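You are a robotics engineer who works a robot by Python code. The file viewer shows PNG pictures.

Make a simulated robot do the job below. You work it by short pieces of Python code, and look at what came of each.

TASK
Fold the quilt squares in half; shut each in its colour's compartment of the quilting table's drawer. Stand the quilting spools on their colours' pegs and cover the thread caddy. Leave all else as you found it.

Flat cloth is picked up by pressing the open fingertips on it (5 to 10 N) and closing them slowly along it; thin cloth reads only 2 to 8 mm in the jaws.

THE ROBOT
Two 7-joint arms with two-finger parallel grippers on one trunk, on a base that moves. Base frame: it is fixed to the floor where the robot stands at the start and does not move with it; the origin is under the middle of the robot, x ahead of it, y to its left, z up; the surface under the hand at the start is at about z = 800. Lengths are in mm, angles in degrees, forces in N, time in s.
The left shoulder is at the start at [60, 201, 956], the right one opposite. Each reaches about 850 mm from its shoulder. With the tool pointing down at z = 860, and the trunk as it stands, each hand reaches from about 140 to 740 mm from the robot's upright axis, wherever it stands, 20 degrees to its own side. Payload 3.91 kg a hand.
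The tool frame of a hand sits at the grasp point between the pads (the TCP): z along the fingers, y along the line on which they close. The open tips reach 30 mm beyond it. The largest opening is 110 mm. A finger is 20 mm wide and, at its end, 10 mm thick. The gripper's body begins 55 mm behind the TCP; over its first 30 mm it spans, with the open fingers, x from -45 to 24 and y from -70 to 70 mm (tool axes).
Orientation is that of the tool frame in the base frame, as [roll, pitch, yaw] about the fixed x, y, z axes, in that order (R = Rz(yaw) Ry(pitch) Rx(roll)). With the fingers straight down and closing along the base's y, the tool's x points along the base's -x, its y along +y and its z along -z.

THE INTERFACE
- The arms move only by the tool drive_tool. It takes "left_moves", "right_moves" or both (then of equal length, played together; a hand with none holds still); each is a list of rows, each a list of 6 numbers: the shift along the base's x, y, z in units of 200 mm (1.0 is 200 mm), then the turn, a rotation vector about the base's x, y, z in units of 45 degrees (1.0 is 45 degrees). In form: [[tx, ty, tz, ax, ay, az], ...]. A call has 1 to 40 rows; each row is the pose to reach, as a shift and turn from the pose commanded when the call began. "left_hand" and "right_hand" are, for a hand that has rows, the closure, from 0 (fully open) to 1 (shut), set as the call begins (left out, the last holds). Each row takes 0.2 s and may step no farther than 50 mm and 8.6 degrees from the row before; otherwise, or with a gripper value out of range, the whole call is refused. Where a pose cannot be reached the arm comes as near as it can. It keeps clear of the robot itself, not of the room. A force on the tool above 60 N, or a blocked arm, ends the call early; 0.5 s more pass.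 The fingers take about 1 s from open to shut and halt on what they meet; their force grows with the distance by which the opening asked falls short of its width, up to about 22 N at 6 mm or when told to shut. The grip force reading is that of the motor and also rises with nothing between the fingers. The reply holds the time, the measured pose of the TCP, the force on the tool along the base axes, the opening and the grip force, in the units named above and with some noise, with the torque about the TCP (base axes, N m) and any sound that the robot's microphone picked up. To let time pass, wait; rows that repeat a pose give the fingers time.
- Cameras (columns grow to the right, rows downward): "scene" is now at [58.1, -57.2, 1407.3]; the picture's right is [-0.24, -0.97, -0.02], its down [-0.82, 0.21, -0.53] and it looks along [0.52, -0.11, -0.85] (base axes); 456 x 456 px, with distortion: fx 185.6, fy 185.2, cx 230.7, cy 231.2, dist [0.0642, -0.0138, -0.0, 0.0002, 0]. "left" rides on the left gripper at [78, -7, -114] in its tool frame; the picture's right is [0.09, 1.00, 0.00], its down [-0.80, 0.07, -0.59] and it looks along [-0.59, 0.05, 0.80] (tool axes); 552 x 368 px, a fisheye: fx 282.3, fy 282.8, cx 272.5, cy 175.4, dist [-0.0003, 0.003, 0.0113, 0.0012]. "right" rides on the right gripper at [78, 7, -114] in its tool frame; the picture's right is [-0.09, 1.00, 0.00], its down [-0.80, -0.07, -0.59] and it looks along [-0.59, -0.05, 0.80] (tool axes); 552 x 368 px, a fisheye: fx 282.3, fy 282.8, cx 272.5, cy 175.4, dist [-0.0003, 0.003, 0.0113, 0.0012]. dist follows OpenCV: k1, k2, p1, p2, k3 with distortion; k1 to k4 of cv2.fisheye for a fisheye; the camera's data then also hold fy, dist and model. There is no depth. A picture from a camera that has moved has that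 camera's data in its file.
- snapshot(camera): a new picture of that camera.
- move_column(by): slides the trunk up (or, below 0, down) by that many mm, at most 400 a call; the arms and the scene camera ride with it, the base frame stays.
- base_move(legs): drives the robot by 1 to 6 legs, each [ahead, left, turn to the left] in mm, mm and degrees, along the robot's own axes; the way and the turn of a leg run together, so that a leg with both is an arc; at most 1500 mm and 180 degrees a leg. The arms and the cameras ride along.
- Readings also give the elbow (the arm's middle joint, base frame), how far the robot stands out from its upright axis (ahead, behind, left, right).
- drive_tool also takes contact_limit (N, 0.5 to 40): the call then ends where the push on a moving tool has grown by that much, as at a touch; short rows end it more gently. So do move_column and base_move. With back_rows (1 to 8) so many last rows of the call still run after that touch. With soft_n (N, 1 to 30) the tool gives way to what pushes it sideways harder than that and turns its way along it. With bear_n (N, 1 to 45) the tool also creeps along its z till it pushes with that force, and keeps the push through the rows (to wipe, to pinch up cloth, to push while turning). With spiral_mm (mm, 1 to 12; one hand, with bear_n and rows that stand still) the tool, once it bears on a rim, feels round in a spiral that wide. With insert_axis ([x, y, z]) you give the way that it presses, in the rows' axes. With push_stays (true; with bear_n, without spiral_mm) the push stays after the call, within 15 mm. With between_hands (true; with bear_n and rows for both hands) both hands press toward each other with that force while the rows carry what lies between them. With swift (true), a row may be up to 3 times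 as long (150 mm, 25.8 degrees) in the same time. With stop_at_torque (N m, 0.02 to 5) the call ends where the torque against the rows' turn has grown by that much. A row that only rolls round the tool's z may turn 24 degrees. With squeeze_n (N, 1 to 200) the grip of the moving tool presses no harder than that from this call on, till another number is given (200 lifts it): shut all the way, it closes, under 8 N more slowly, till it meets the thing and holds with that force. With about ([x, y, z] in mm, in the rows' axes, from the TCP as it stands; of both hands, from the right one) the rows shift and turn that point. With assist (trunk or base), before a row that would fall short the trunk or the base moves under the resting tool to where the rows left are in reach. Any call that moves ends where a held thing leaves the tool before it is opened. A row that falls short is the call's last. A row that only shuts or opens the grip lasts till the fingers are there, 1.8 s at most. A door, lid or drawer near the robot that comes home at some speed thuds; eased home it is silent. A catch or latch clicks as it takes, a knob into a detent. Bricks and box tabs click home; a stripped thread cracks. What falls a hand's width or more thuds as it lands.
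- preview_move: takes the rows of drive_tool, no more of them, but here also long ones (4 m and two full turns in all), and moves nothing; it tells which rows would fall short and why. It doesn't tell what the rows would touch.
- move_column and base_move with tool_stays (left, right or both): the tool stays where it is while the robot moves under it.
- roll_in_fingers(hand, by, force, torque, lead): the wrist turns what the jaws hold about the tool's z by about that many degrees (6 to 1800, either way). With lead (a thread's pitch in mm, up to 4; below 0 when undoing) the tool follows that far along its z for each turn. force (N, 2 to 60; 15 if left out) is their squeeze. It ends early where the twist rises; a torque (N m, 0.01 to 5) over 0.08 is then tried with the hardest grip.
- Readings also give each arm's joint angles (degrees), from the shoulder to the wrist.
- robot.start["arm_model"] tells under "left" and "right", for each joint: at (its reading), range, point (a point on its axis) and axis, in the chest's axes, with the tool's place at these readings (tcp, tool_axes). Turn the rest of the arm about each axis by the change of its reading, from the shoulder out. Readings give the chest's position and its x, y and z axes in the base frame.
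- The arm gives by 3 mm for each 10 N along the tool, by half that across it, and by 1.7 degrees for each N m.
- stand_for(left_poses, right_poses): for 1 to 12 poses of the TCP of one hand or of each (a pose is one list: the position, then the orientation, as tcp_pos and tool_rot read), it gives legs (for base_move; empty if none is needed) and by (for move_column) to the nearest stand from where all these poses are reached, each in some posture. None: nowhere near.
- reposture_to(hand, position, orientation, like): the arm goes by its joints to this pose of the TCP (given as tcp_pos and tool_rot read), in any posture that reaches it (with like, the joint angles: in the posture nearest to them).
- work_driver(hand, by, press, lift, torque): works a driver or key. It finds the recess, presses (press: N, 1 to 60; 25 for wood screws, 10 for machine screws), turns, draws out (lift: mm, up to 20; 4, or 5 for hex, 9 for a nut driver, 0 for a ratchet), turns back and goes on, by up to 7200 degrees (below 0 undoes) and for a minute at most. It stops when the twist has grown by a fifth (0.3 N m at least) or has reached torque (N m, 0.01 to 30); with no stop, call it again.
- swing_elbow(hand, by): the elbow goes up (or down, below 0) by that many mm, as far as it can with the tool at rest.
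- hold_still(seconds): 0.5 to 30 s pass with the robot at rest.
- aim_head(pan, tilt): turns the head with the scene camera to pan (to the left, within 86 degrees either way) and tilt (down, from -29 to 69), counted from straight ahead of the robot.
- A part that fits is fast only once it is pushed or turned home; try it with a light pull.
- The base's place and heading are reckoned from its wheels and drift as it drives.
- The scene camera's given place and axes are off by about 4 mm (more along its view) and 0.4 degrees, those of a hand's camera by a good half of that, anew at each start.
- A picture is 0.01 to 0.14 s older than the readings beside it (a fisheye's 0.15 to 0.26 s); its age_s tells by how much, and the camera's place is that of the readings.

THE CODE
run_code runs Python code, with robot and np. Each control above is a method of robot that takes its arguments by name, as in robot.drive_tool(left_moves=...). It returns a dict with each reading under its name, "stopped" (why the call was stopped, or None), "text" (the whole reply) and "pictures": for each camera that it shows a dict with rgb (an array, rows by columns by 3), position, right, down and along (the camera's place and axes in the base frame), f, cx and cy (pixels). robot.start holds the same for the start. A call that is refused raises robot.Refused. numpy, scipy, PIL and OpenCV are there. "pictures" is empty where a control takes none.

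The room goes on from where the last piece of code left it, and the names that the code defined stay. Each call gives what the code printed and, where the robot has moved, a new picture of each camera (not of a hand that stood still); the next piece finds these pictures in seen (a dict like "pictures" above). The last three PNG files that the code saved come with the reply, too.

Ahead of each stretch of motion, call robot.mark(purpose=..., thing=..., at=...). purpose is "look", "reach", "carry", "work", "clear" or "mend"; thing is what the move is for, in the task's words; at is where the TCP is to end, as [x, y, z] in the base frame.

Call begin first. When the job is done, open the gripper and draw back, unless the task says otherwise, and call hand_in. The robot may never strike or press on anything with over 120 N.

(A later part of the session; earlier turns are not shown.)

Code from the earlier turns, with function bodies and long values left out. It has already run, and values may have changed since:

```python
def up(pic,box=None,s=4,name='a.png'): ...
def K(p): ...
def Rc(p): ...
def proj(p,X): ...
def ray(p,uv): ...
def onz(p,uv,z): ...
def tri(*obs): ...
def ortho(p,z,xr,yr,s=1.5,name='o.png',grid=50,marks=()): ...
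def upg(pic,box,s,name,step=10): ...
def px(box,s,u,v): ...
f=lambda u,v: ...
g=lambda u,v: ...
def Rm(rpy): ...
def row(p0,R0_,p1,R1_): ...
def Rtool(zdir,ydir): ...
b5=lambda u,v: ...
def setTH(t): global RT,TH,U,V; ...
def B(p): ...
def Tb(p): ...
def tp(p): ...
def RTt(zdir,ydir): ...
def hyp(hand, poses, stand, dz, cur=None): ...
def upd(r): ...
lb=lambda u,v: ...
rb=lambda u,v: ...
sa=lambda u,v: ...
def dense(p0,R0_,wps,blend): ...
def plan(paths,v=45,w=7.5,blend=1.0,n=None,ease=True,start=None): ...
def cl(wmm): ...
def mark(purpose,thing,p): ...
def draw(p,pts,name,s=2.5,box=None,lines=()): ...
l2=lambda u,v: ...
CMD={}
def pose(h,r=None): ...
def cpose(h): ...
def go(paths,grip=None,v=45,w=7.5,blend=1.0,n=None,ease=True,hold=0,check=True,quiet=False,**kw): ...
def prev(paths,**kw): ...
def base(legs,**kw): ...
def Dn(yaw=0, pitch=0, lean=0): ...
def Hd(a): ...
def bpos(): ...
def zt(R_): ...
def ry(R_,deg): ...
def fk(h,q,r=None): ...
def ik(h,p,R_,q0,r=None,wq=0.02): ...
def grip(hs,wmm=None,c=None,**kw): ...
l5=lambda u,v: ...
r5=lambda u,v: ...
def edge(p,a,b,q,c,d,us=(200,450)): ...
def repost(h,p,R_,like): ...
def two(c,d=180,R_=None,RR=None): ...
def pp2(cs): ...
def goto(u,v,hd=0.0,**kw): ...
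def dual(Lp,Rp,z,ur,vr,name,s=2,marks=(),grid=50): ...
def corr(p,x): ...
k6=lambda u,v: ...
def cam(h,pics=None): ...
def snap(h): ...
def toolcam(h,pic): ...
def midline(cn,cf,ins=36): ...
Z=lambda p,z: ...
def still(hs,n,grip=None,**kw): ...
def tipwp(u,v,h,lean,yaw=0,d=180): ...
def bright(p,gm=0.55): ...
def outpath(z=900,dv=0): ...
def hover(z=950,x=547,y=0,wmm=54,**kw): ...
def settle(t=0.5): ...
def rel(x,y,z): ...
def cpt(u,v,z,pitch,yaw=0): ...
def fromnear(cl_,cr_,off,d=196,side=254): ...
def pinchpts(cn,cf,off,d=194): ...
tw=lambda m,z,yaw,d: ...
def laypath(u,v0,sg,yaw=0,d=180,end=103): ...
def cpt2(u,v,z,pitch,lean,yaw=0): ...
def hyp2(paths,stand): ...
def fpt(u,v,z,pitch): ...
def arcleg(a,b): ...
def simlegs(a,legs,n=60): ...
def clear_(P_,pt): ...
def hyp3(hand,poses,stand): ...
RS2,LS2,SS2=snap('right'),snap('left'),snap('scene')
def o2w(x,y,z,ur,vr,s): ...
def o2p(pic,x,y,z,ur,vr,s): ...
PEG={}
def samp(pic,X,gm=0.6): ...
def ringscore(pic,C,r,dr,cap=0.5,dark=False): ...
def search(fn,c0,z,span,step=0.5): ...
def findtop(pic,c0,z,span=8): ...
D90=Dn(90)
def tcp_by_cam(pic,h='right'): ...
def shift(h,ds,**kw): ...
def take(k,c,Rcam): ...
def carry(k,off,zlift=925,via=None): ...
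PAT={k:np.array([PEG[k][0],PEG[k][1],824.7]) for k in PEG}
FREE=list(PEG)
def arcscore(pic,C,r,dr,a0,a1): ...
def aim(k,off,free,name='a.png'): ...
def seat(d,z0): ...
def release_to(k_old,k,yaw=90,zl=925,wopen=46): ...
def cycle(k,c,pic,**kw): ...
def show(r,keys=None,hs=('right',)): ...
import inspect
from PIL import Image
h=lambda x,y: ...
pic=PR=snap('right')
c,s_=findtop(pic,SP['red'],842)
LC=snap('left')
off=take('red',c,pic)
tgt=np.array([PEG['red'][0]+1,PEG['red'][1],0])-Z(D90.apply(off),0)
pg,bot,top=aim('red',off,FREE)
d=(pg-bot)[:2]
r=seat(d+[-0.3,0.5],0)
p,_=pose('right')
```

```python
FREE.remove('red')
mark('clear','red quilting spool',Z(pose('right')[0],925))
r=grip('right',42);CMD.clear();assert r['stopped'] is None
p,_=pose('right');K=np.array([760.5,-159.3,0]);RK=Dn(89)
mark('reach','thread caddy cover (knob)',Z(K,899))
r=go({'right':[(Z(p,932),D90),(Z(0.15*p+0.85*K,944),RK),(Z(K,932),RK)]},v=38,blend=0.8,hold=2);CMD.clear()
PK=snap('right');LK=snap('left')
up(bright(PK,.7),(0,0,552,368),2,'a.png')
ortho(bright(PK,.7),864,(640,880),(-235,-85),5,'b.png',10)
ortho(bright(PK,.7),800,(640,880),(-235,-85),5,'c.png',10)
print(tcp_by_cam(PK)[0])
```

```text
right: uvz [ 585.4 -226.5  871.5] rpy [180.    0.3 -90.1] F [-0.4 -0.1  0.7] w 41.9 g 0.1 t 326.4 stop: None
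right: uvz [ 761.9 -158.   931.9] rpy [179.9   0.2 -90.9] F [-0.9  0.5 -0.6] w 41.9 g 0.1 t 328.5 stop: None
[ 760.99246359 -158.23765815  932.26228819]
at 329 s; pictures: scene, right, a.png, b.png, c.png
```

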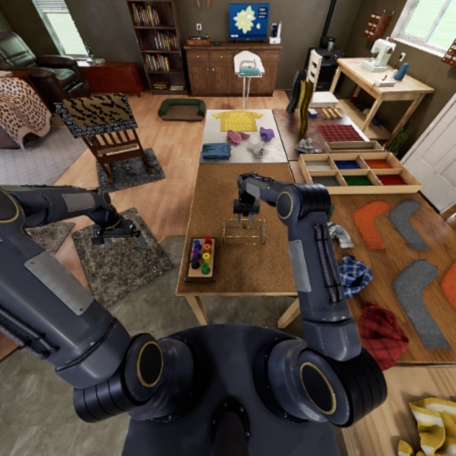

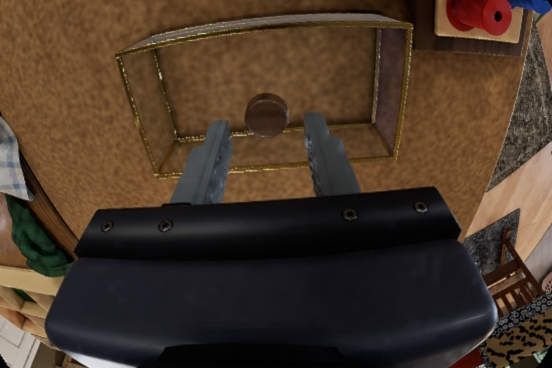

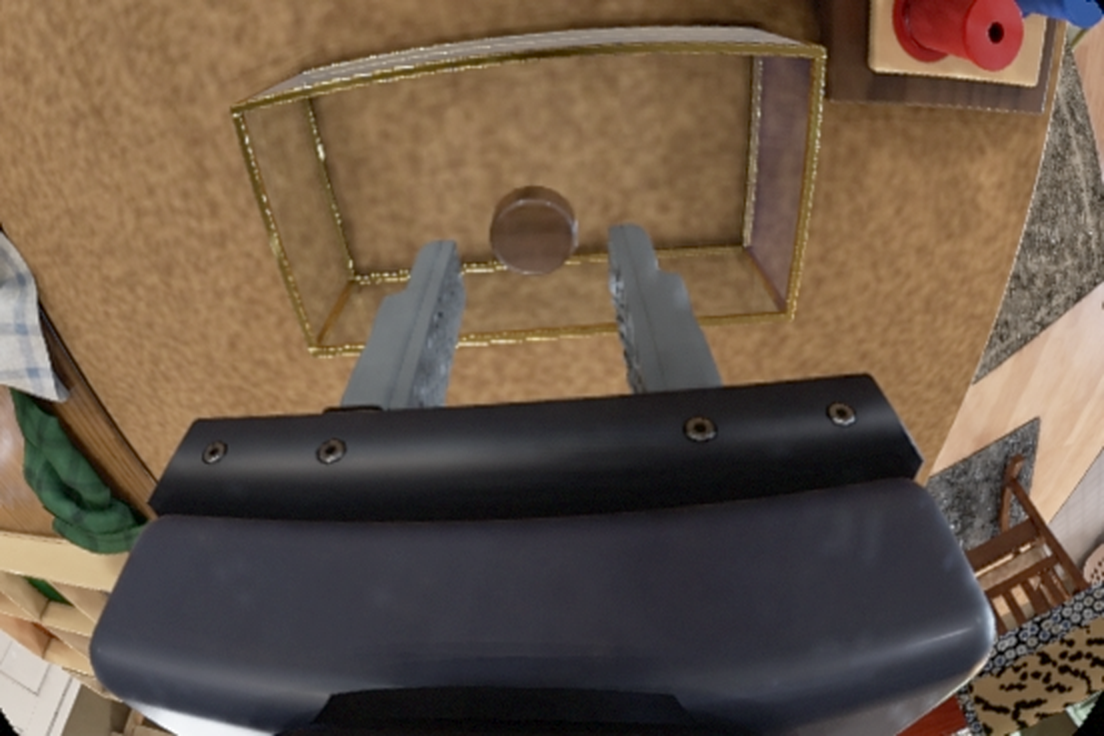

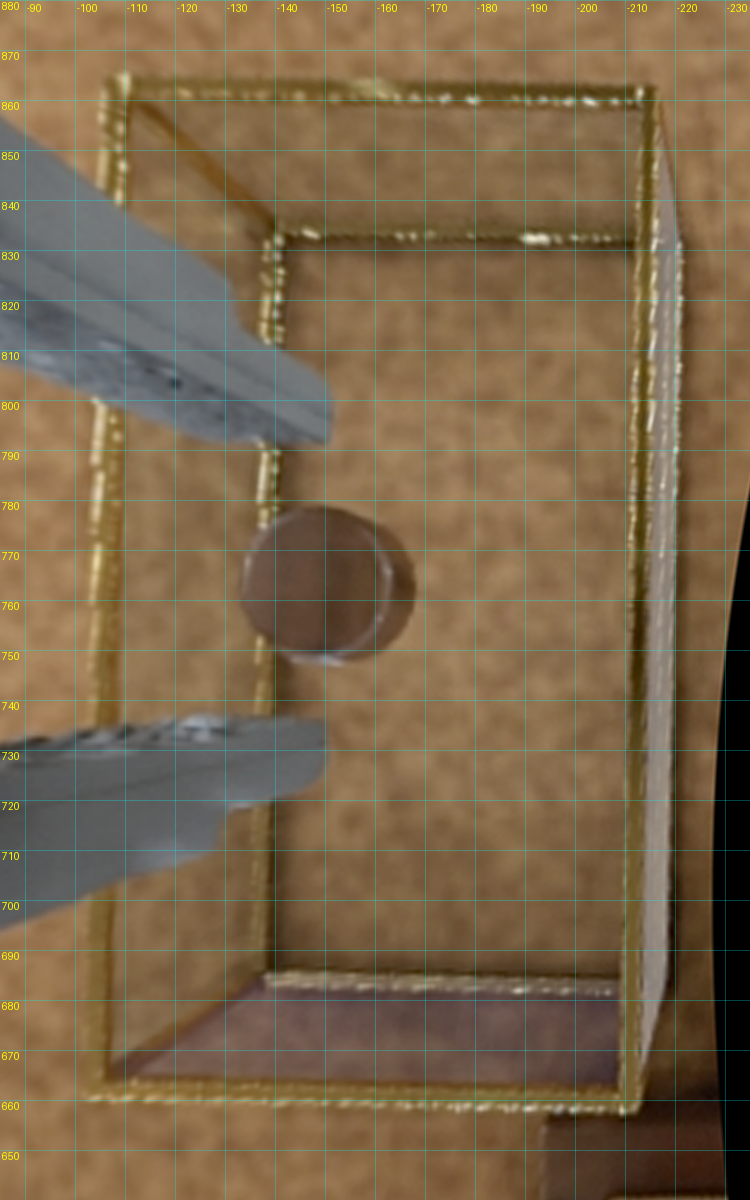

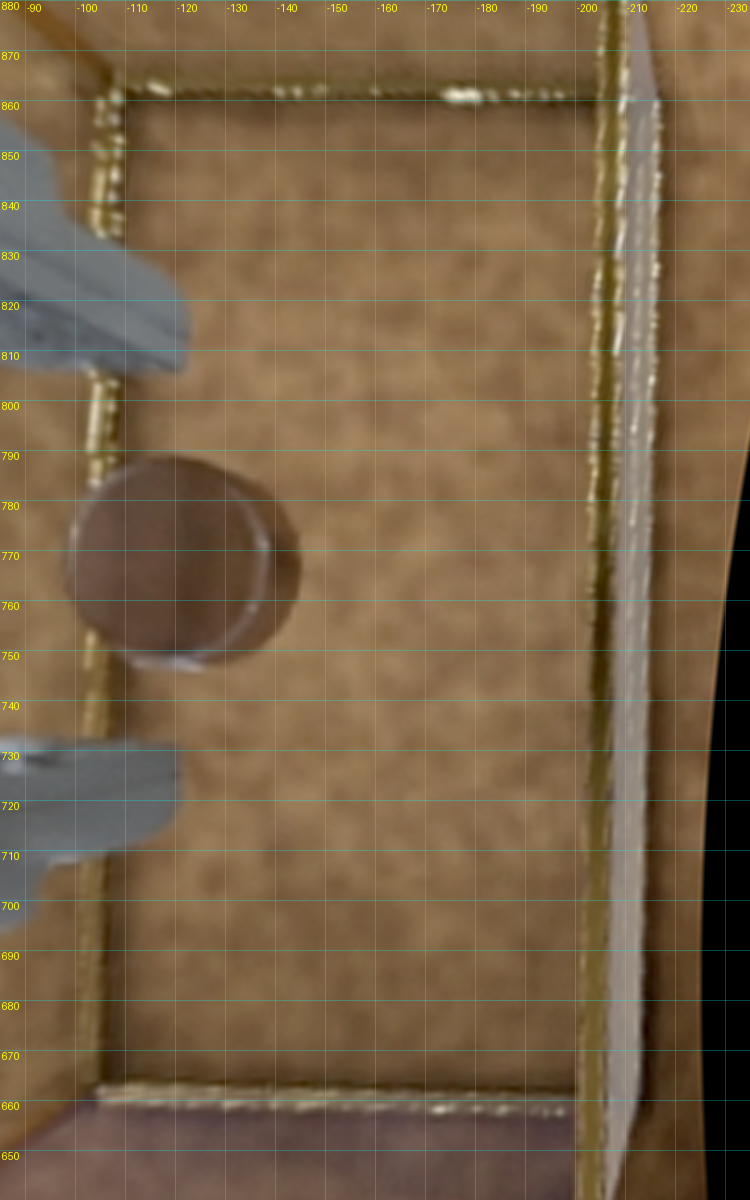

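```python
t,_=tcp_by_cam(PK);d=np.array([761.1,-159.2,898.5])-t
r=shift('right',[[d[0],d[1],-10],d],v=18)
assert r['stopped'] is None and np.linalg.norm(r['right_contact_force'])<4
r=grip('right',c=1)
PG=snap('right');t,Rt=tcp_by_cam(PG);print(t,r['right_wrist_torque'])
ortho(bright(PG,.7),864,(640,880),(-235,-85),5,'b.png',10)
```

```text
right: uvz [ 761.4 -158.9  899.2] rpy [179.9   0.2 -91. ] F [-0.5  0.2 -0.1] w 41.9 g 0.0 t 329.5 stop: None
right: uvz [ 761.  -158.8  899.4] rpy [-1.8e+02  1.0e-01 -9.1e+01] F [-0.2 -0.5  2.4] w 26.9 g 22.0 t 330.7 stop: None
[ 761.8230263  -159.86234925  900.75059014] [-0.01, 0.02, -0.01]
at 331 s; pictures: scene, right, b.png
```

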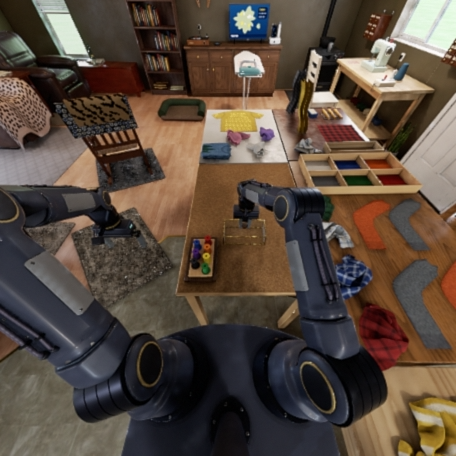

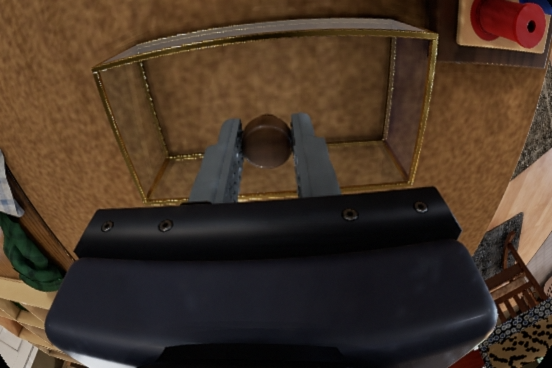

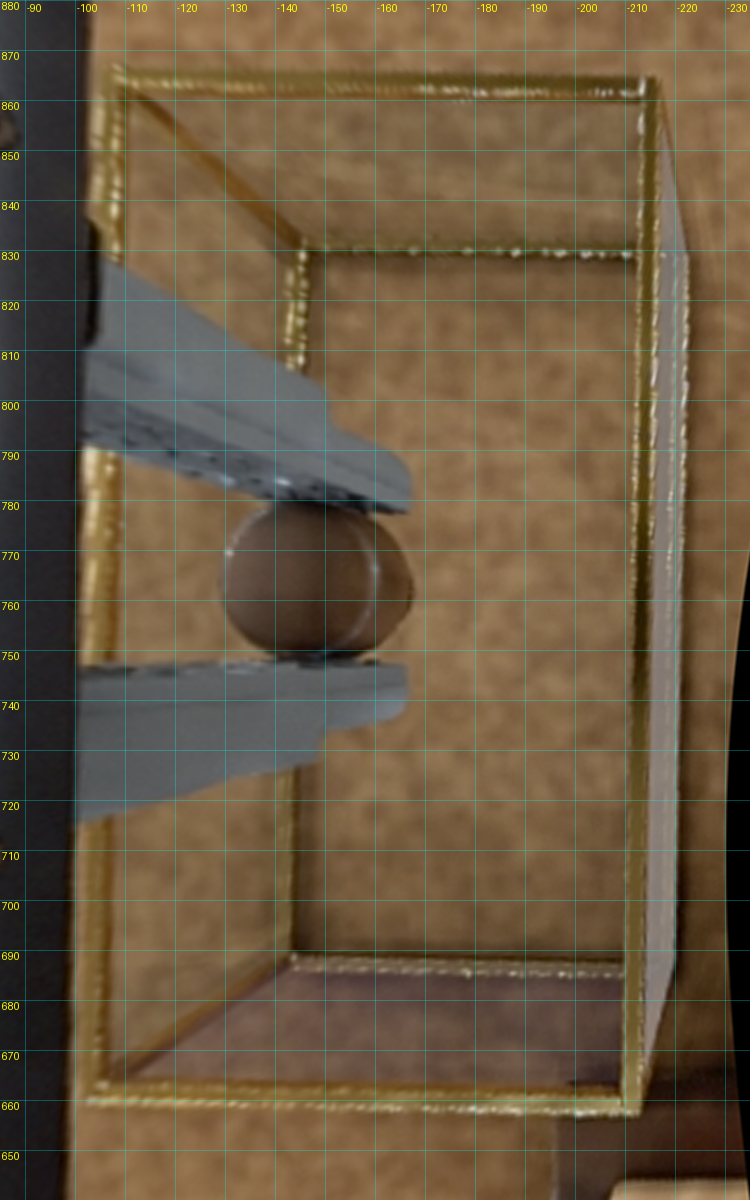

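```python
CB=np.array([561.5,-297.0,0])
mark('carry','thread caddy cover',Z(CB,917))
r=shift('right',[[0,0,88]],v=22,hold=2)
PU=snap('right');t,Rt=tcp_by_cam(PU);print(t,r['right_wrist_torque'],r['right_contact_force'])
a=PG['rgb'].astype(float);b=PU['rgb'].astype(float)
Image.fromarray(np.vstack([bright(PG,.7)['rgb'][:230],bright(PU,.7)['rgb'][:230]]).astype(np.uint8)).resize((1242,1035),Image.LANCZOS).save('a.png')
ortho(bright(PU,.7),864+t[2]-900,(640,880),(-235,-85),5,'b.png',10)
```

```text
right: uvz [ 762.3 -158.1  986.1] rpy [-1.798e+02  1.000e-01 -9.110e+01] F [ 0.5  0.1 -2.5] w 26.9 g 22.0 t 332.2 stop: None
[ 762.33336902 -156.95982022  986.21044086] [0.02, 0.02, 0.0] [0.5, -0.1, -2.5]
at 332 s; pictures: scene, right, a.png, b.png
```

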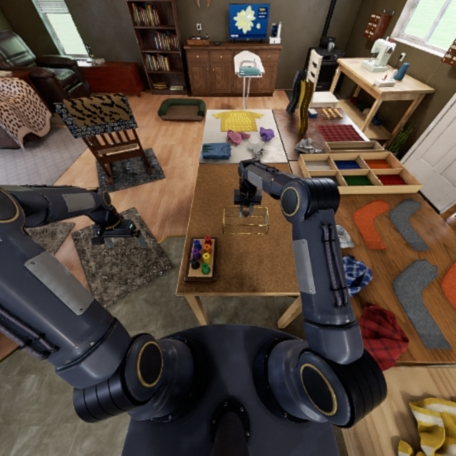

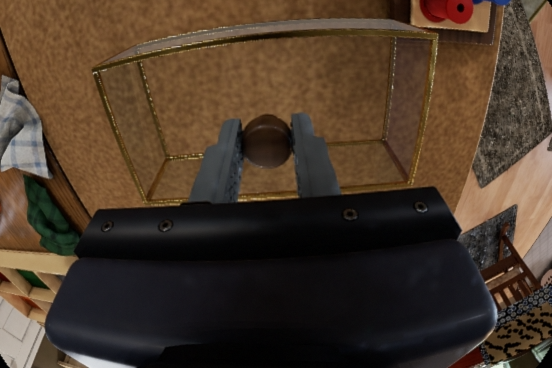

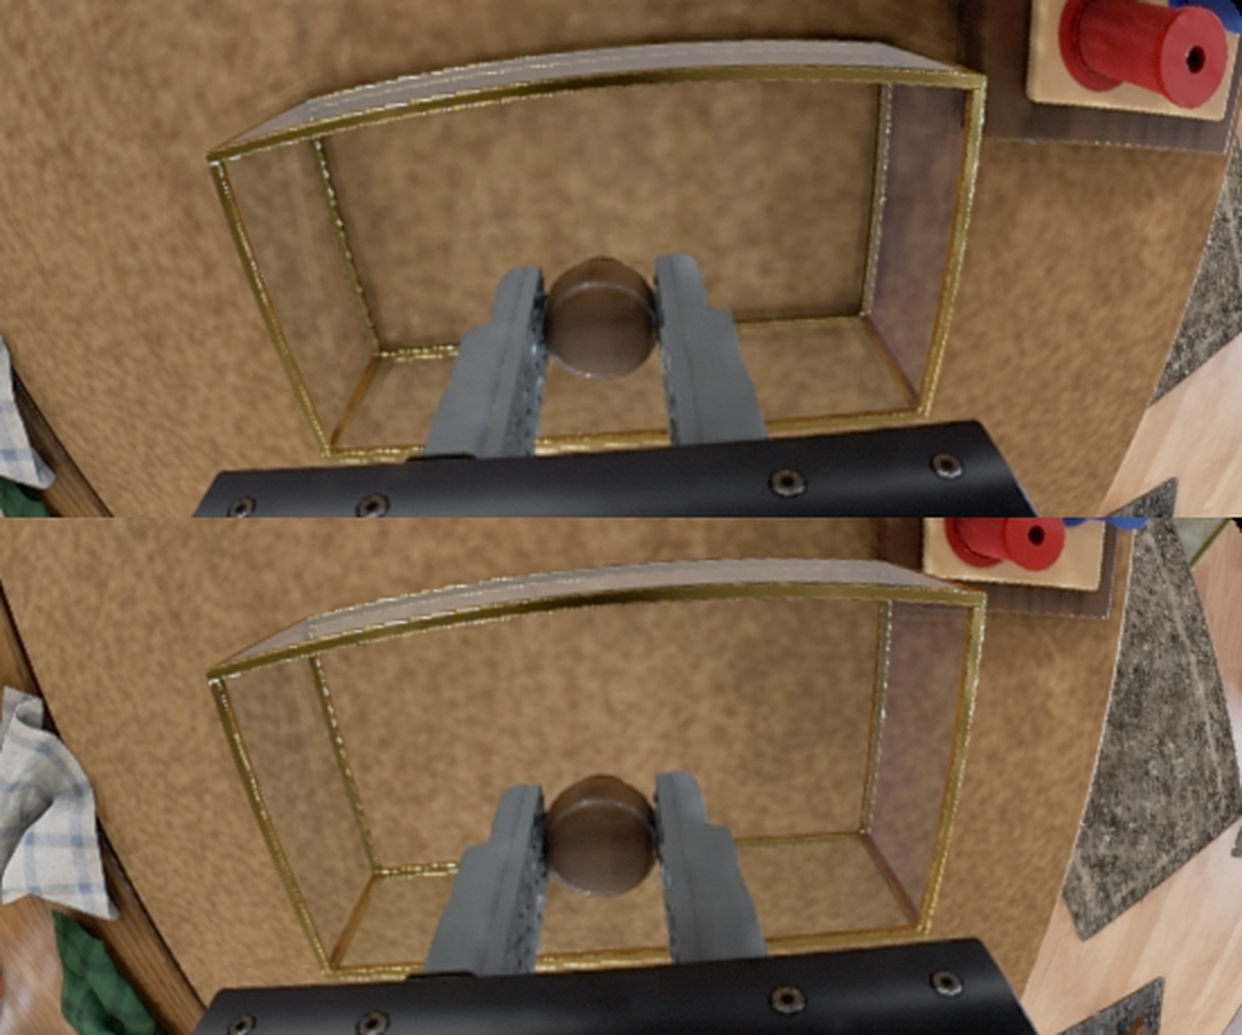

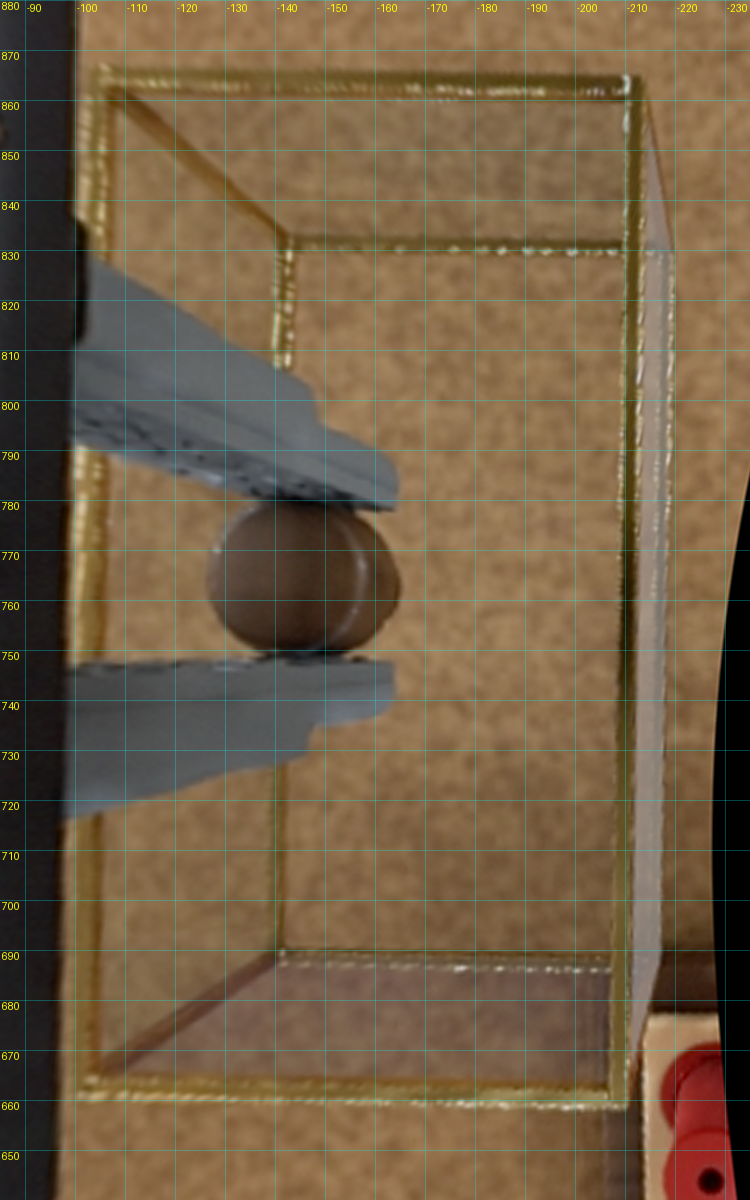

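```python
p,_=pose('right');CMD.clear();RC=Dn(180.45)
r=go({'right':[(Z(p*0.5+0.5*CB,994),Dn(134.7)),(Z(CB,984),RC)]},v=30,w=7,hold=3);CMD.clear()
PC=snap('right');LC2=snap('left');t,Rt=tcp_by_cam(PC);print(t,Rt.as_euler('xyz',degrees=True))
up(bright(PC,.7),(60,0,490,230),3,'a.png')
ortho(bright(PC,.7),824.7,(480,650),(-430,-160),5,'b.png',10,marks=[PAT[k] for k in PAT])
ortho(bright(PC,.7),t[2]-100,(480,650),(-430,-160),5,'c.png',10,marks=[Z(t,t[2]-100)])
```

```text
right: uvz [ 559.5 -298.6  986.2] rpy [179.5   0.2   0.4] F [ 0.9 -0.3 -2.6] w 26.9 g 22.3 t 335.9 stop: None
[ 557.69266801 -298.27167399  985.42112098] [179.51622742   0.21080823   0.31390021]
at 336 s; pictures: scene, right, a.png, b.png, c.png
```

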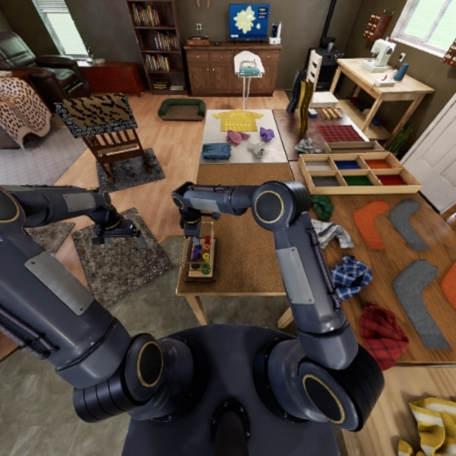

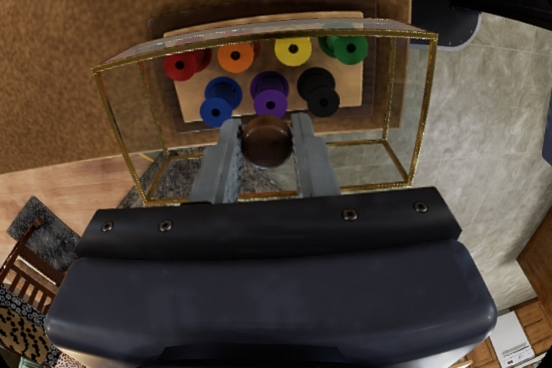

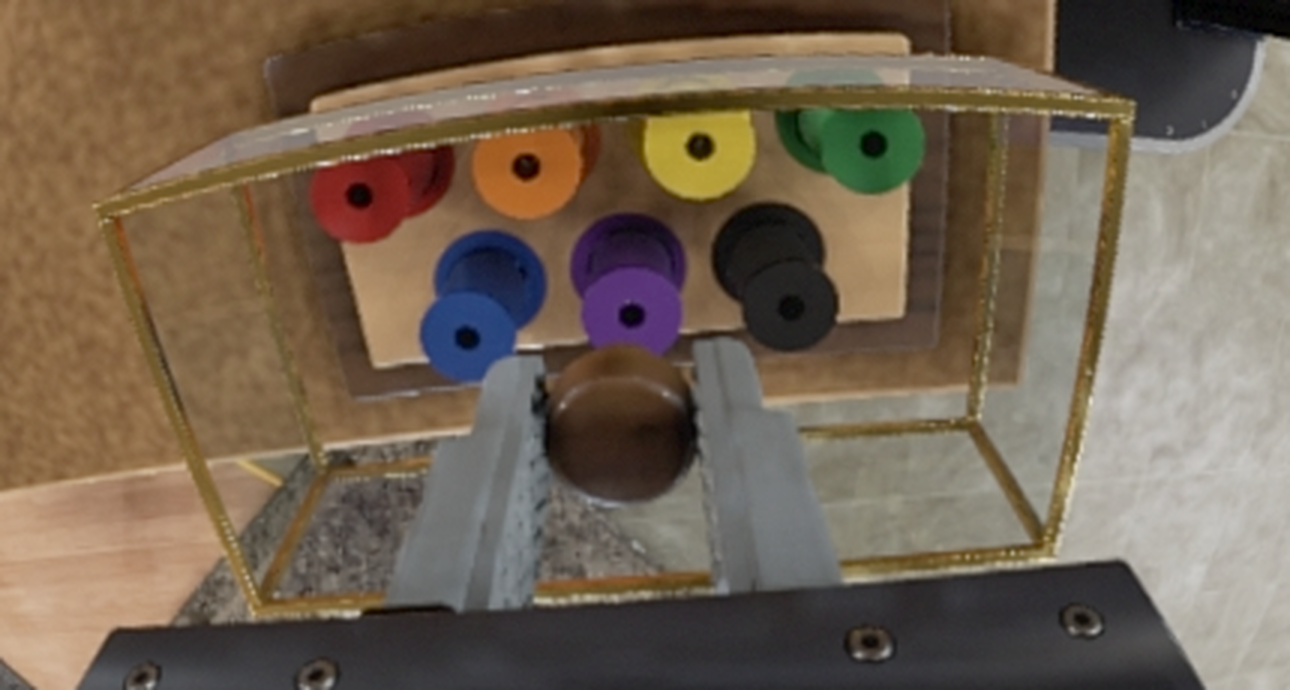

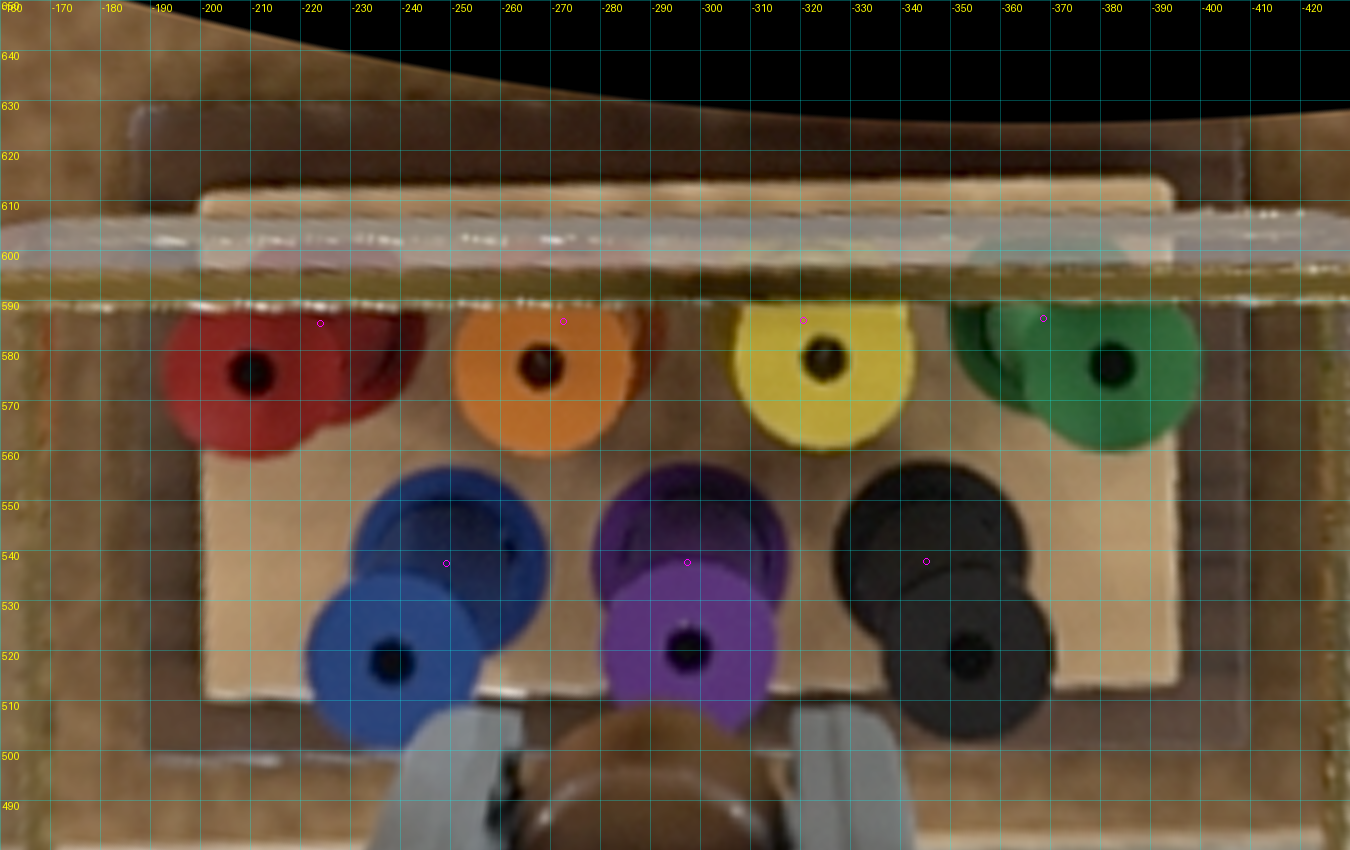

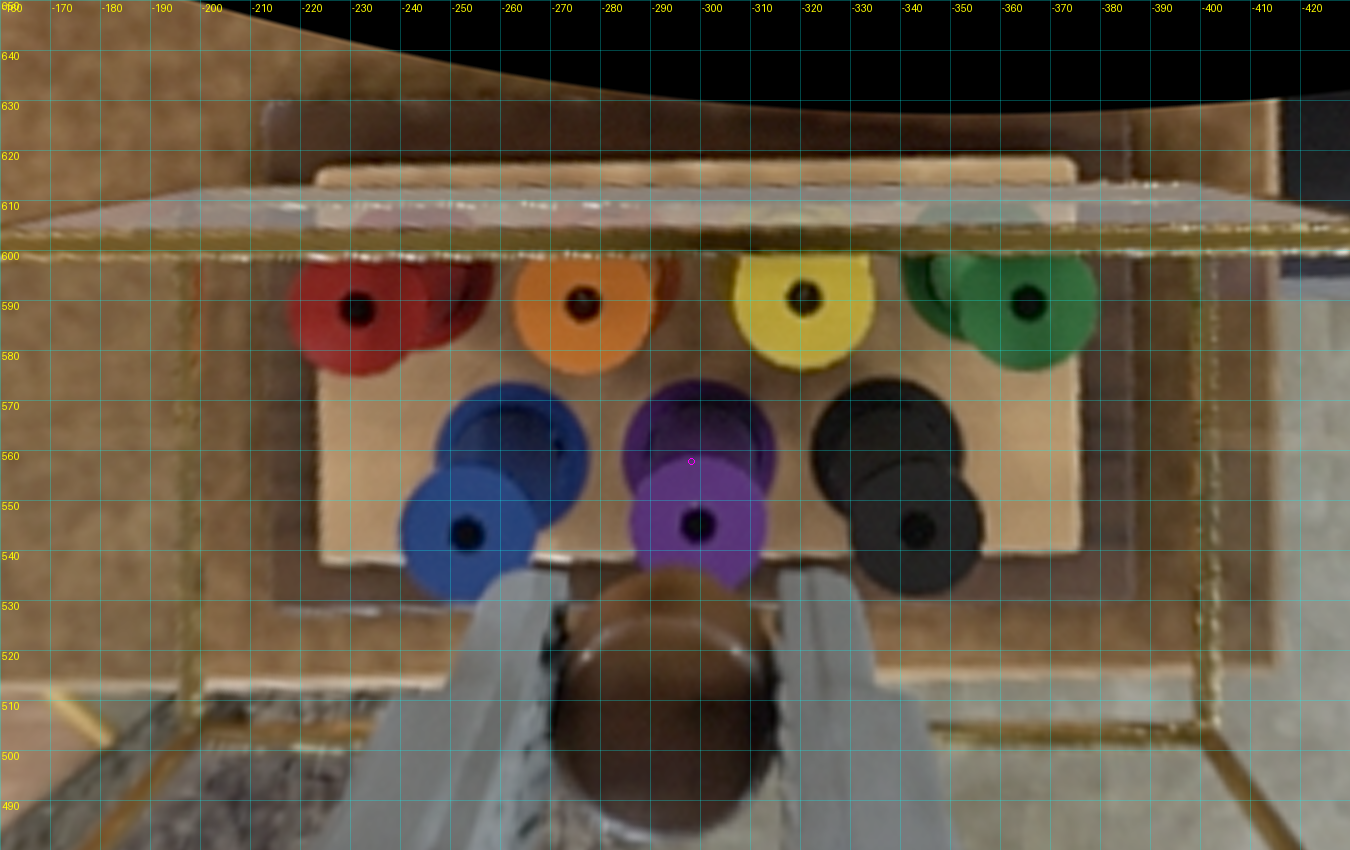

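```python
p,R0=pose('right');CMD.clear();RC=Dn(180.8)
r=go({'right':[(p+[4.1,0.8,-12],RC),(p+[4.1,0.8,-50],RC)]},v=14,hold=2);CMD.clear()
def covlook():
    P=snap('right');t,Rt=tcp_by_cam(P);print(t.round(1),Rt.as_euler('xyz',degrees=True).round(2))
    ortho(bright(P,.7),824.7,(480,650),(-430,-160),5,'b.png',10,marks=[PAT[k] for k in PAT])
    ortho(bright(P,.7),t[2]-100,(480,650),(-430,-160),5,'c.png',10,marks=[Z(t,t[2]-100)])
    up(bright(snap('left'),.8),(0,0,150,200),5,'a.png');return P
PC2=covlook()
```

```text
right: uvz [ 563.5 -298.6  934.4] rpy [-1.797e+02 -1.000e-01  1.000e+00] F [-0.2 -0.3 -1. ] w 26.9 g 22.0 t 337.4 stop: None
[ 564.5 -297.1  935.2] [-1.7967e+02 -7.0000e-02  9.1000e-01]
at 337 s; pictures: scene, right, b.png, c.png, a.png
```

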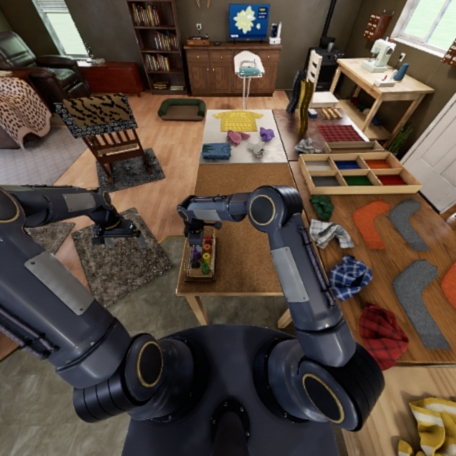

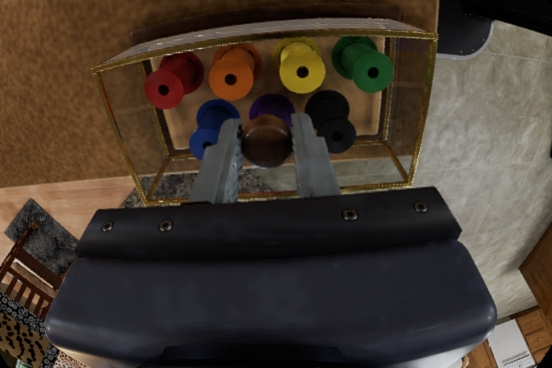

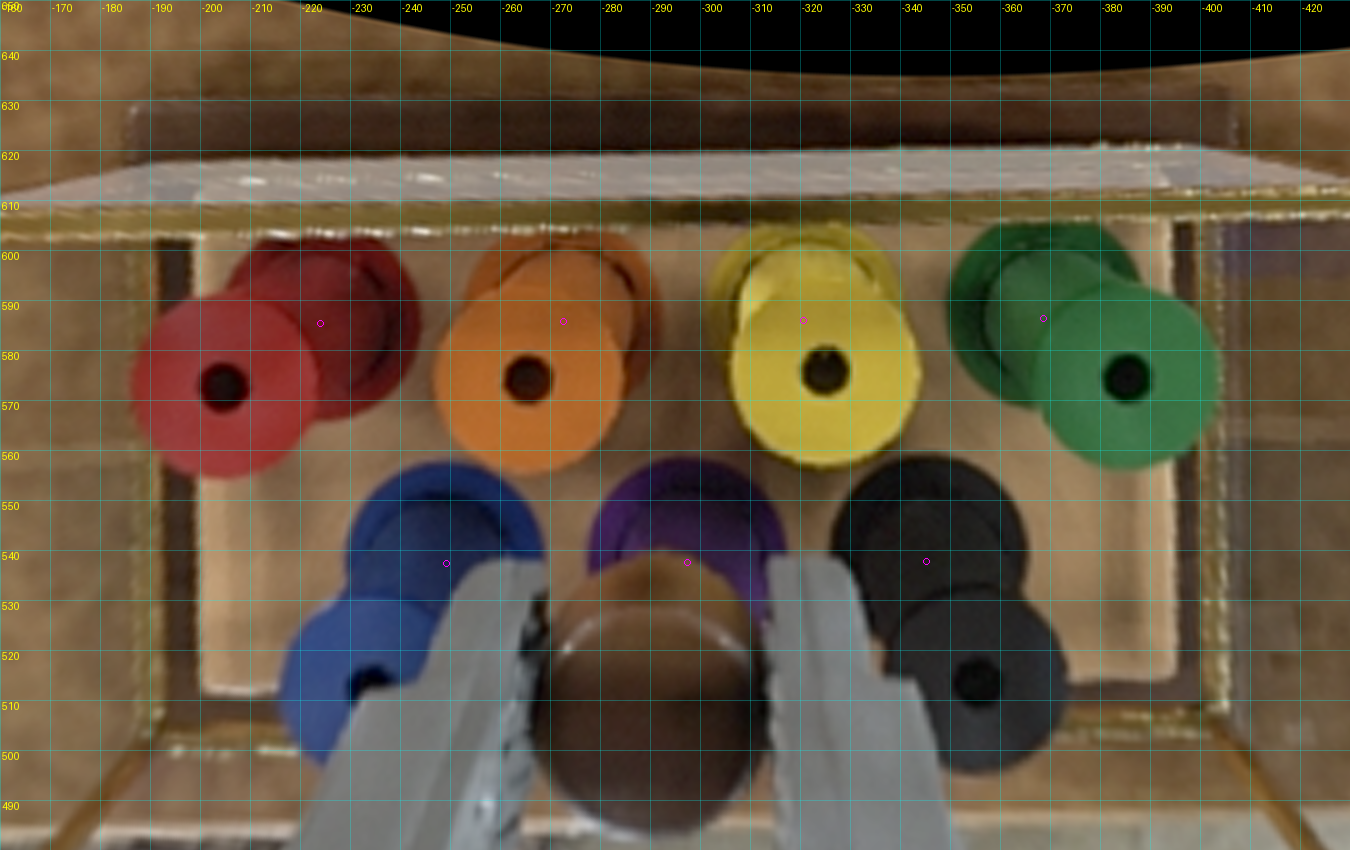

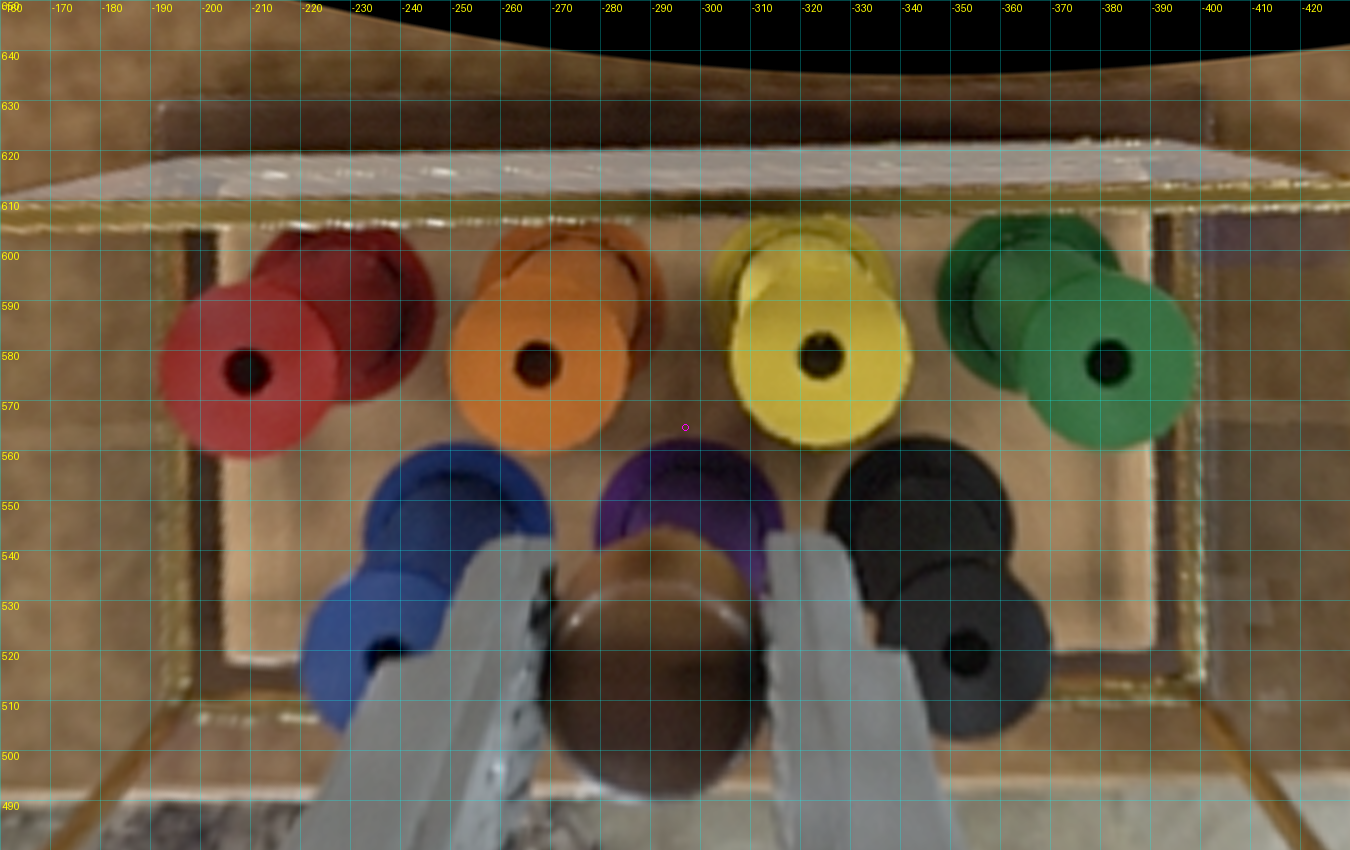

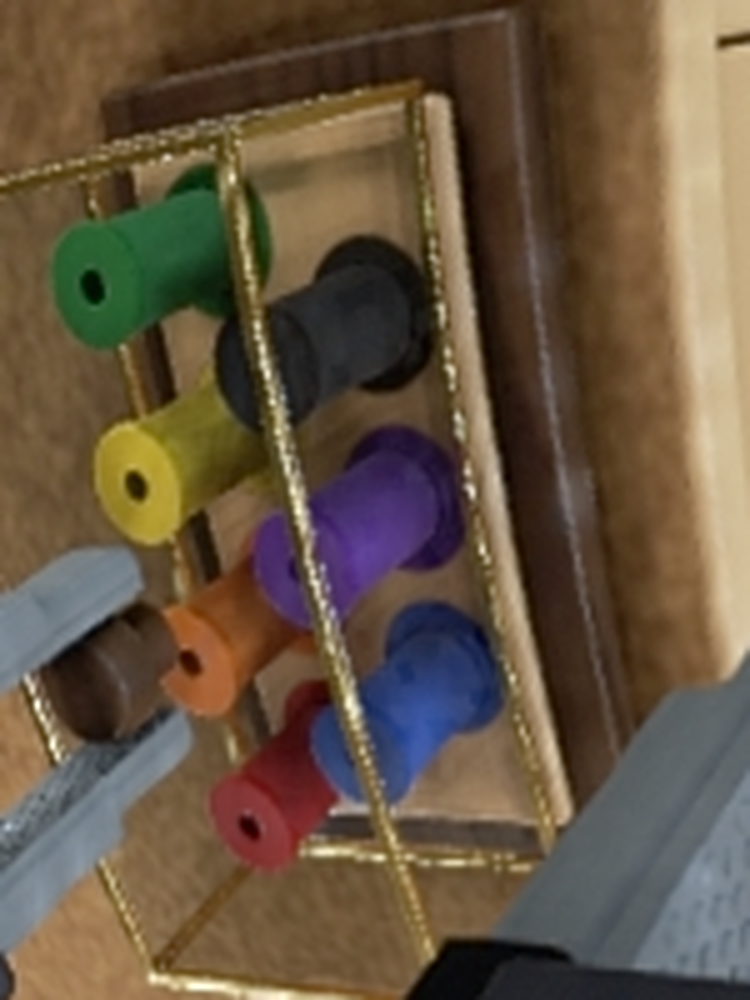

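```python
r=shift('right',[[-1.2,-0.6,-4],[-1.2,-0.6,-23]],v=3.5,ease=False,contact_limit=5)
print(r['text'][-500:])
PC3=covlook()
```

```text
right: uvz [ 563.2 -296.8  918.7] rpy [-180.    -0.2    0.9] F [-0.9 -0.7 -2.7] w 26.9 g 22.0 t 339.5 stop: stopped in row 7 (right hand): the force on the tool changed by as much as was asked; the commanded pose now lies on the row's line, as far along as the tool got
0.0, -150.0]
trunk travel left (down, up): [-570.0, 20.0]
robot x, y, heading: [440.3, -954.5, 73.1]
stands out: [543.0, 287.0, 465.0, 295.0]
chest position: [438.7, -952.2, 1124.9]
chest axes: [[0.2899, 0.9571, -0.0023], [-0.9571, 0.2899, -0.0014], [-0.0006, 0.0026, 1.0]]
head pan, tilt: [0.0, 52.0]
stops so far: 1, the hardest at 73 N
stopped in row 7 (right hand): the force on the tool changed by as much as was asked; the commanded pose now lies on the row's line, as far along as the tool got
[ 562.2 -297.8  918.5] [-1.7992e+02 -6.0000e-02  9.1000e-01]
at 339 s; pictures: scene, right, b.png, c.png, a.png
```

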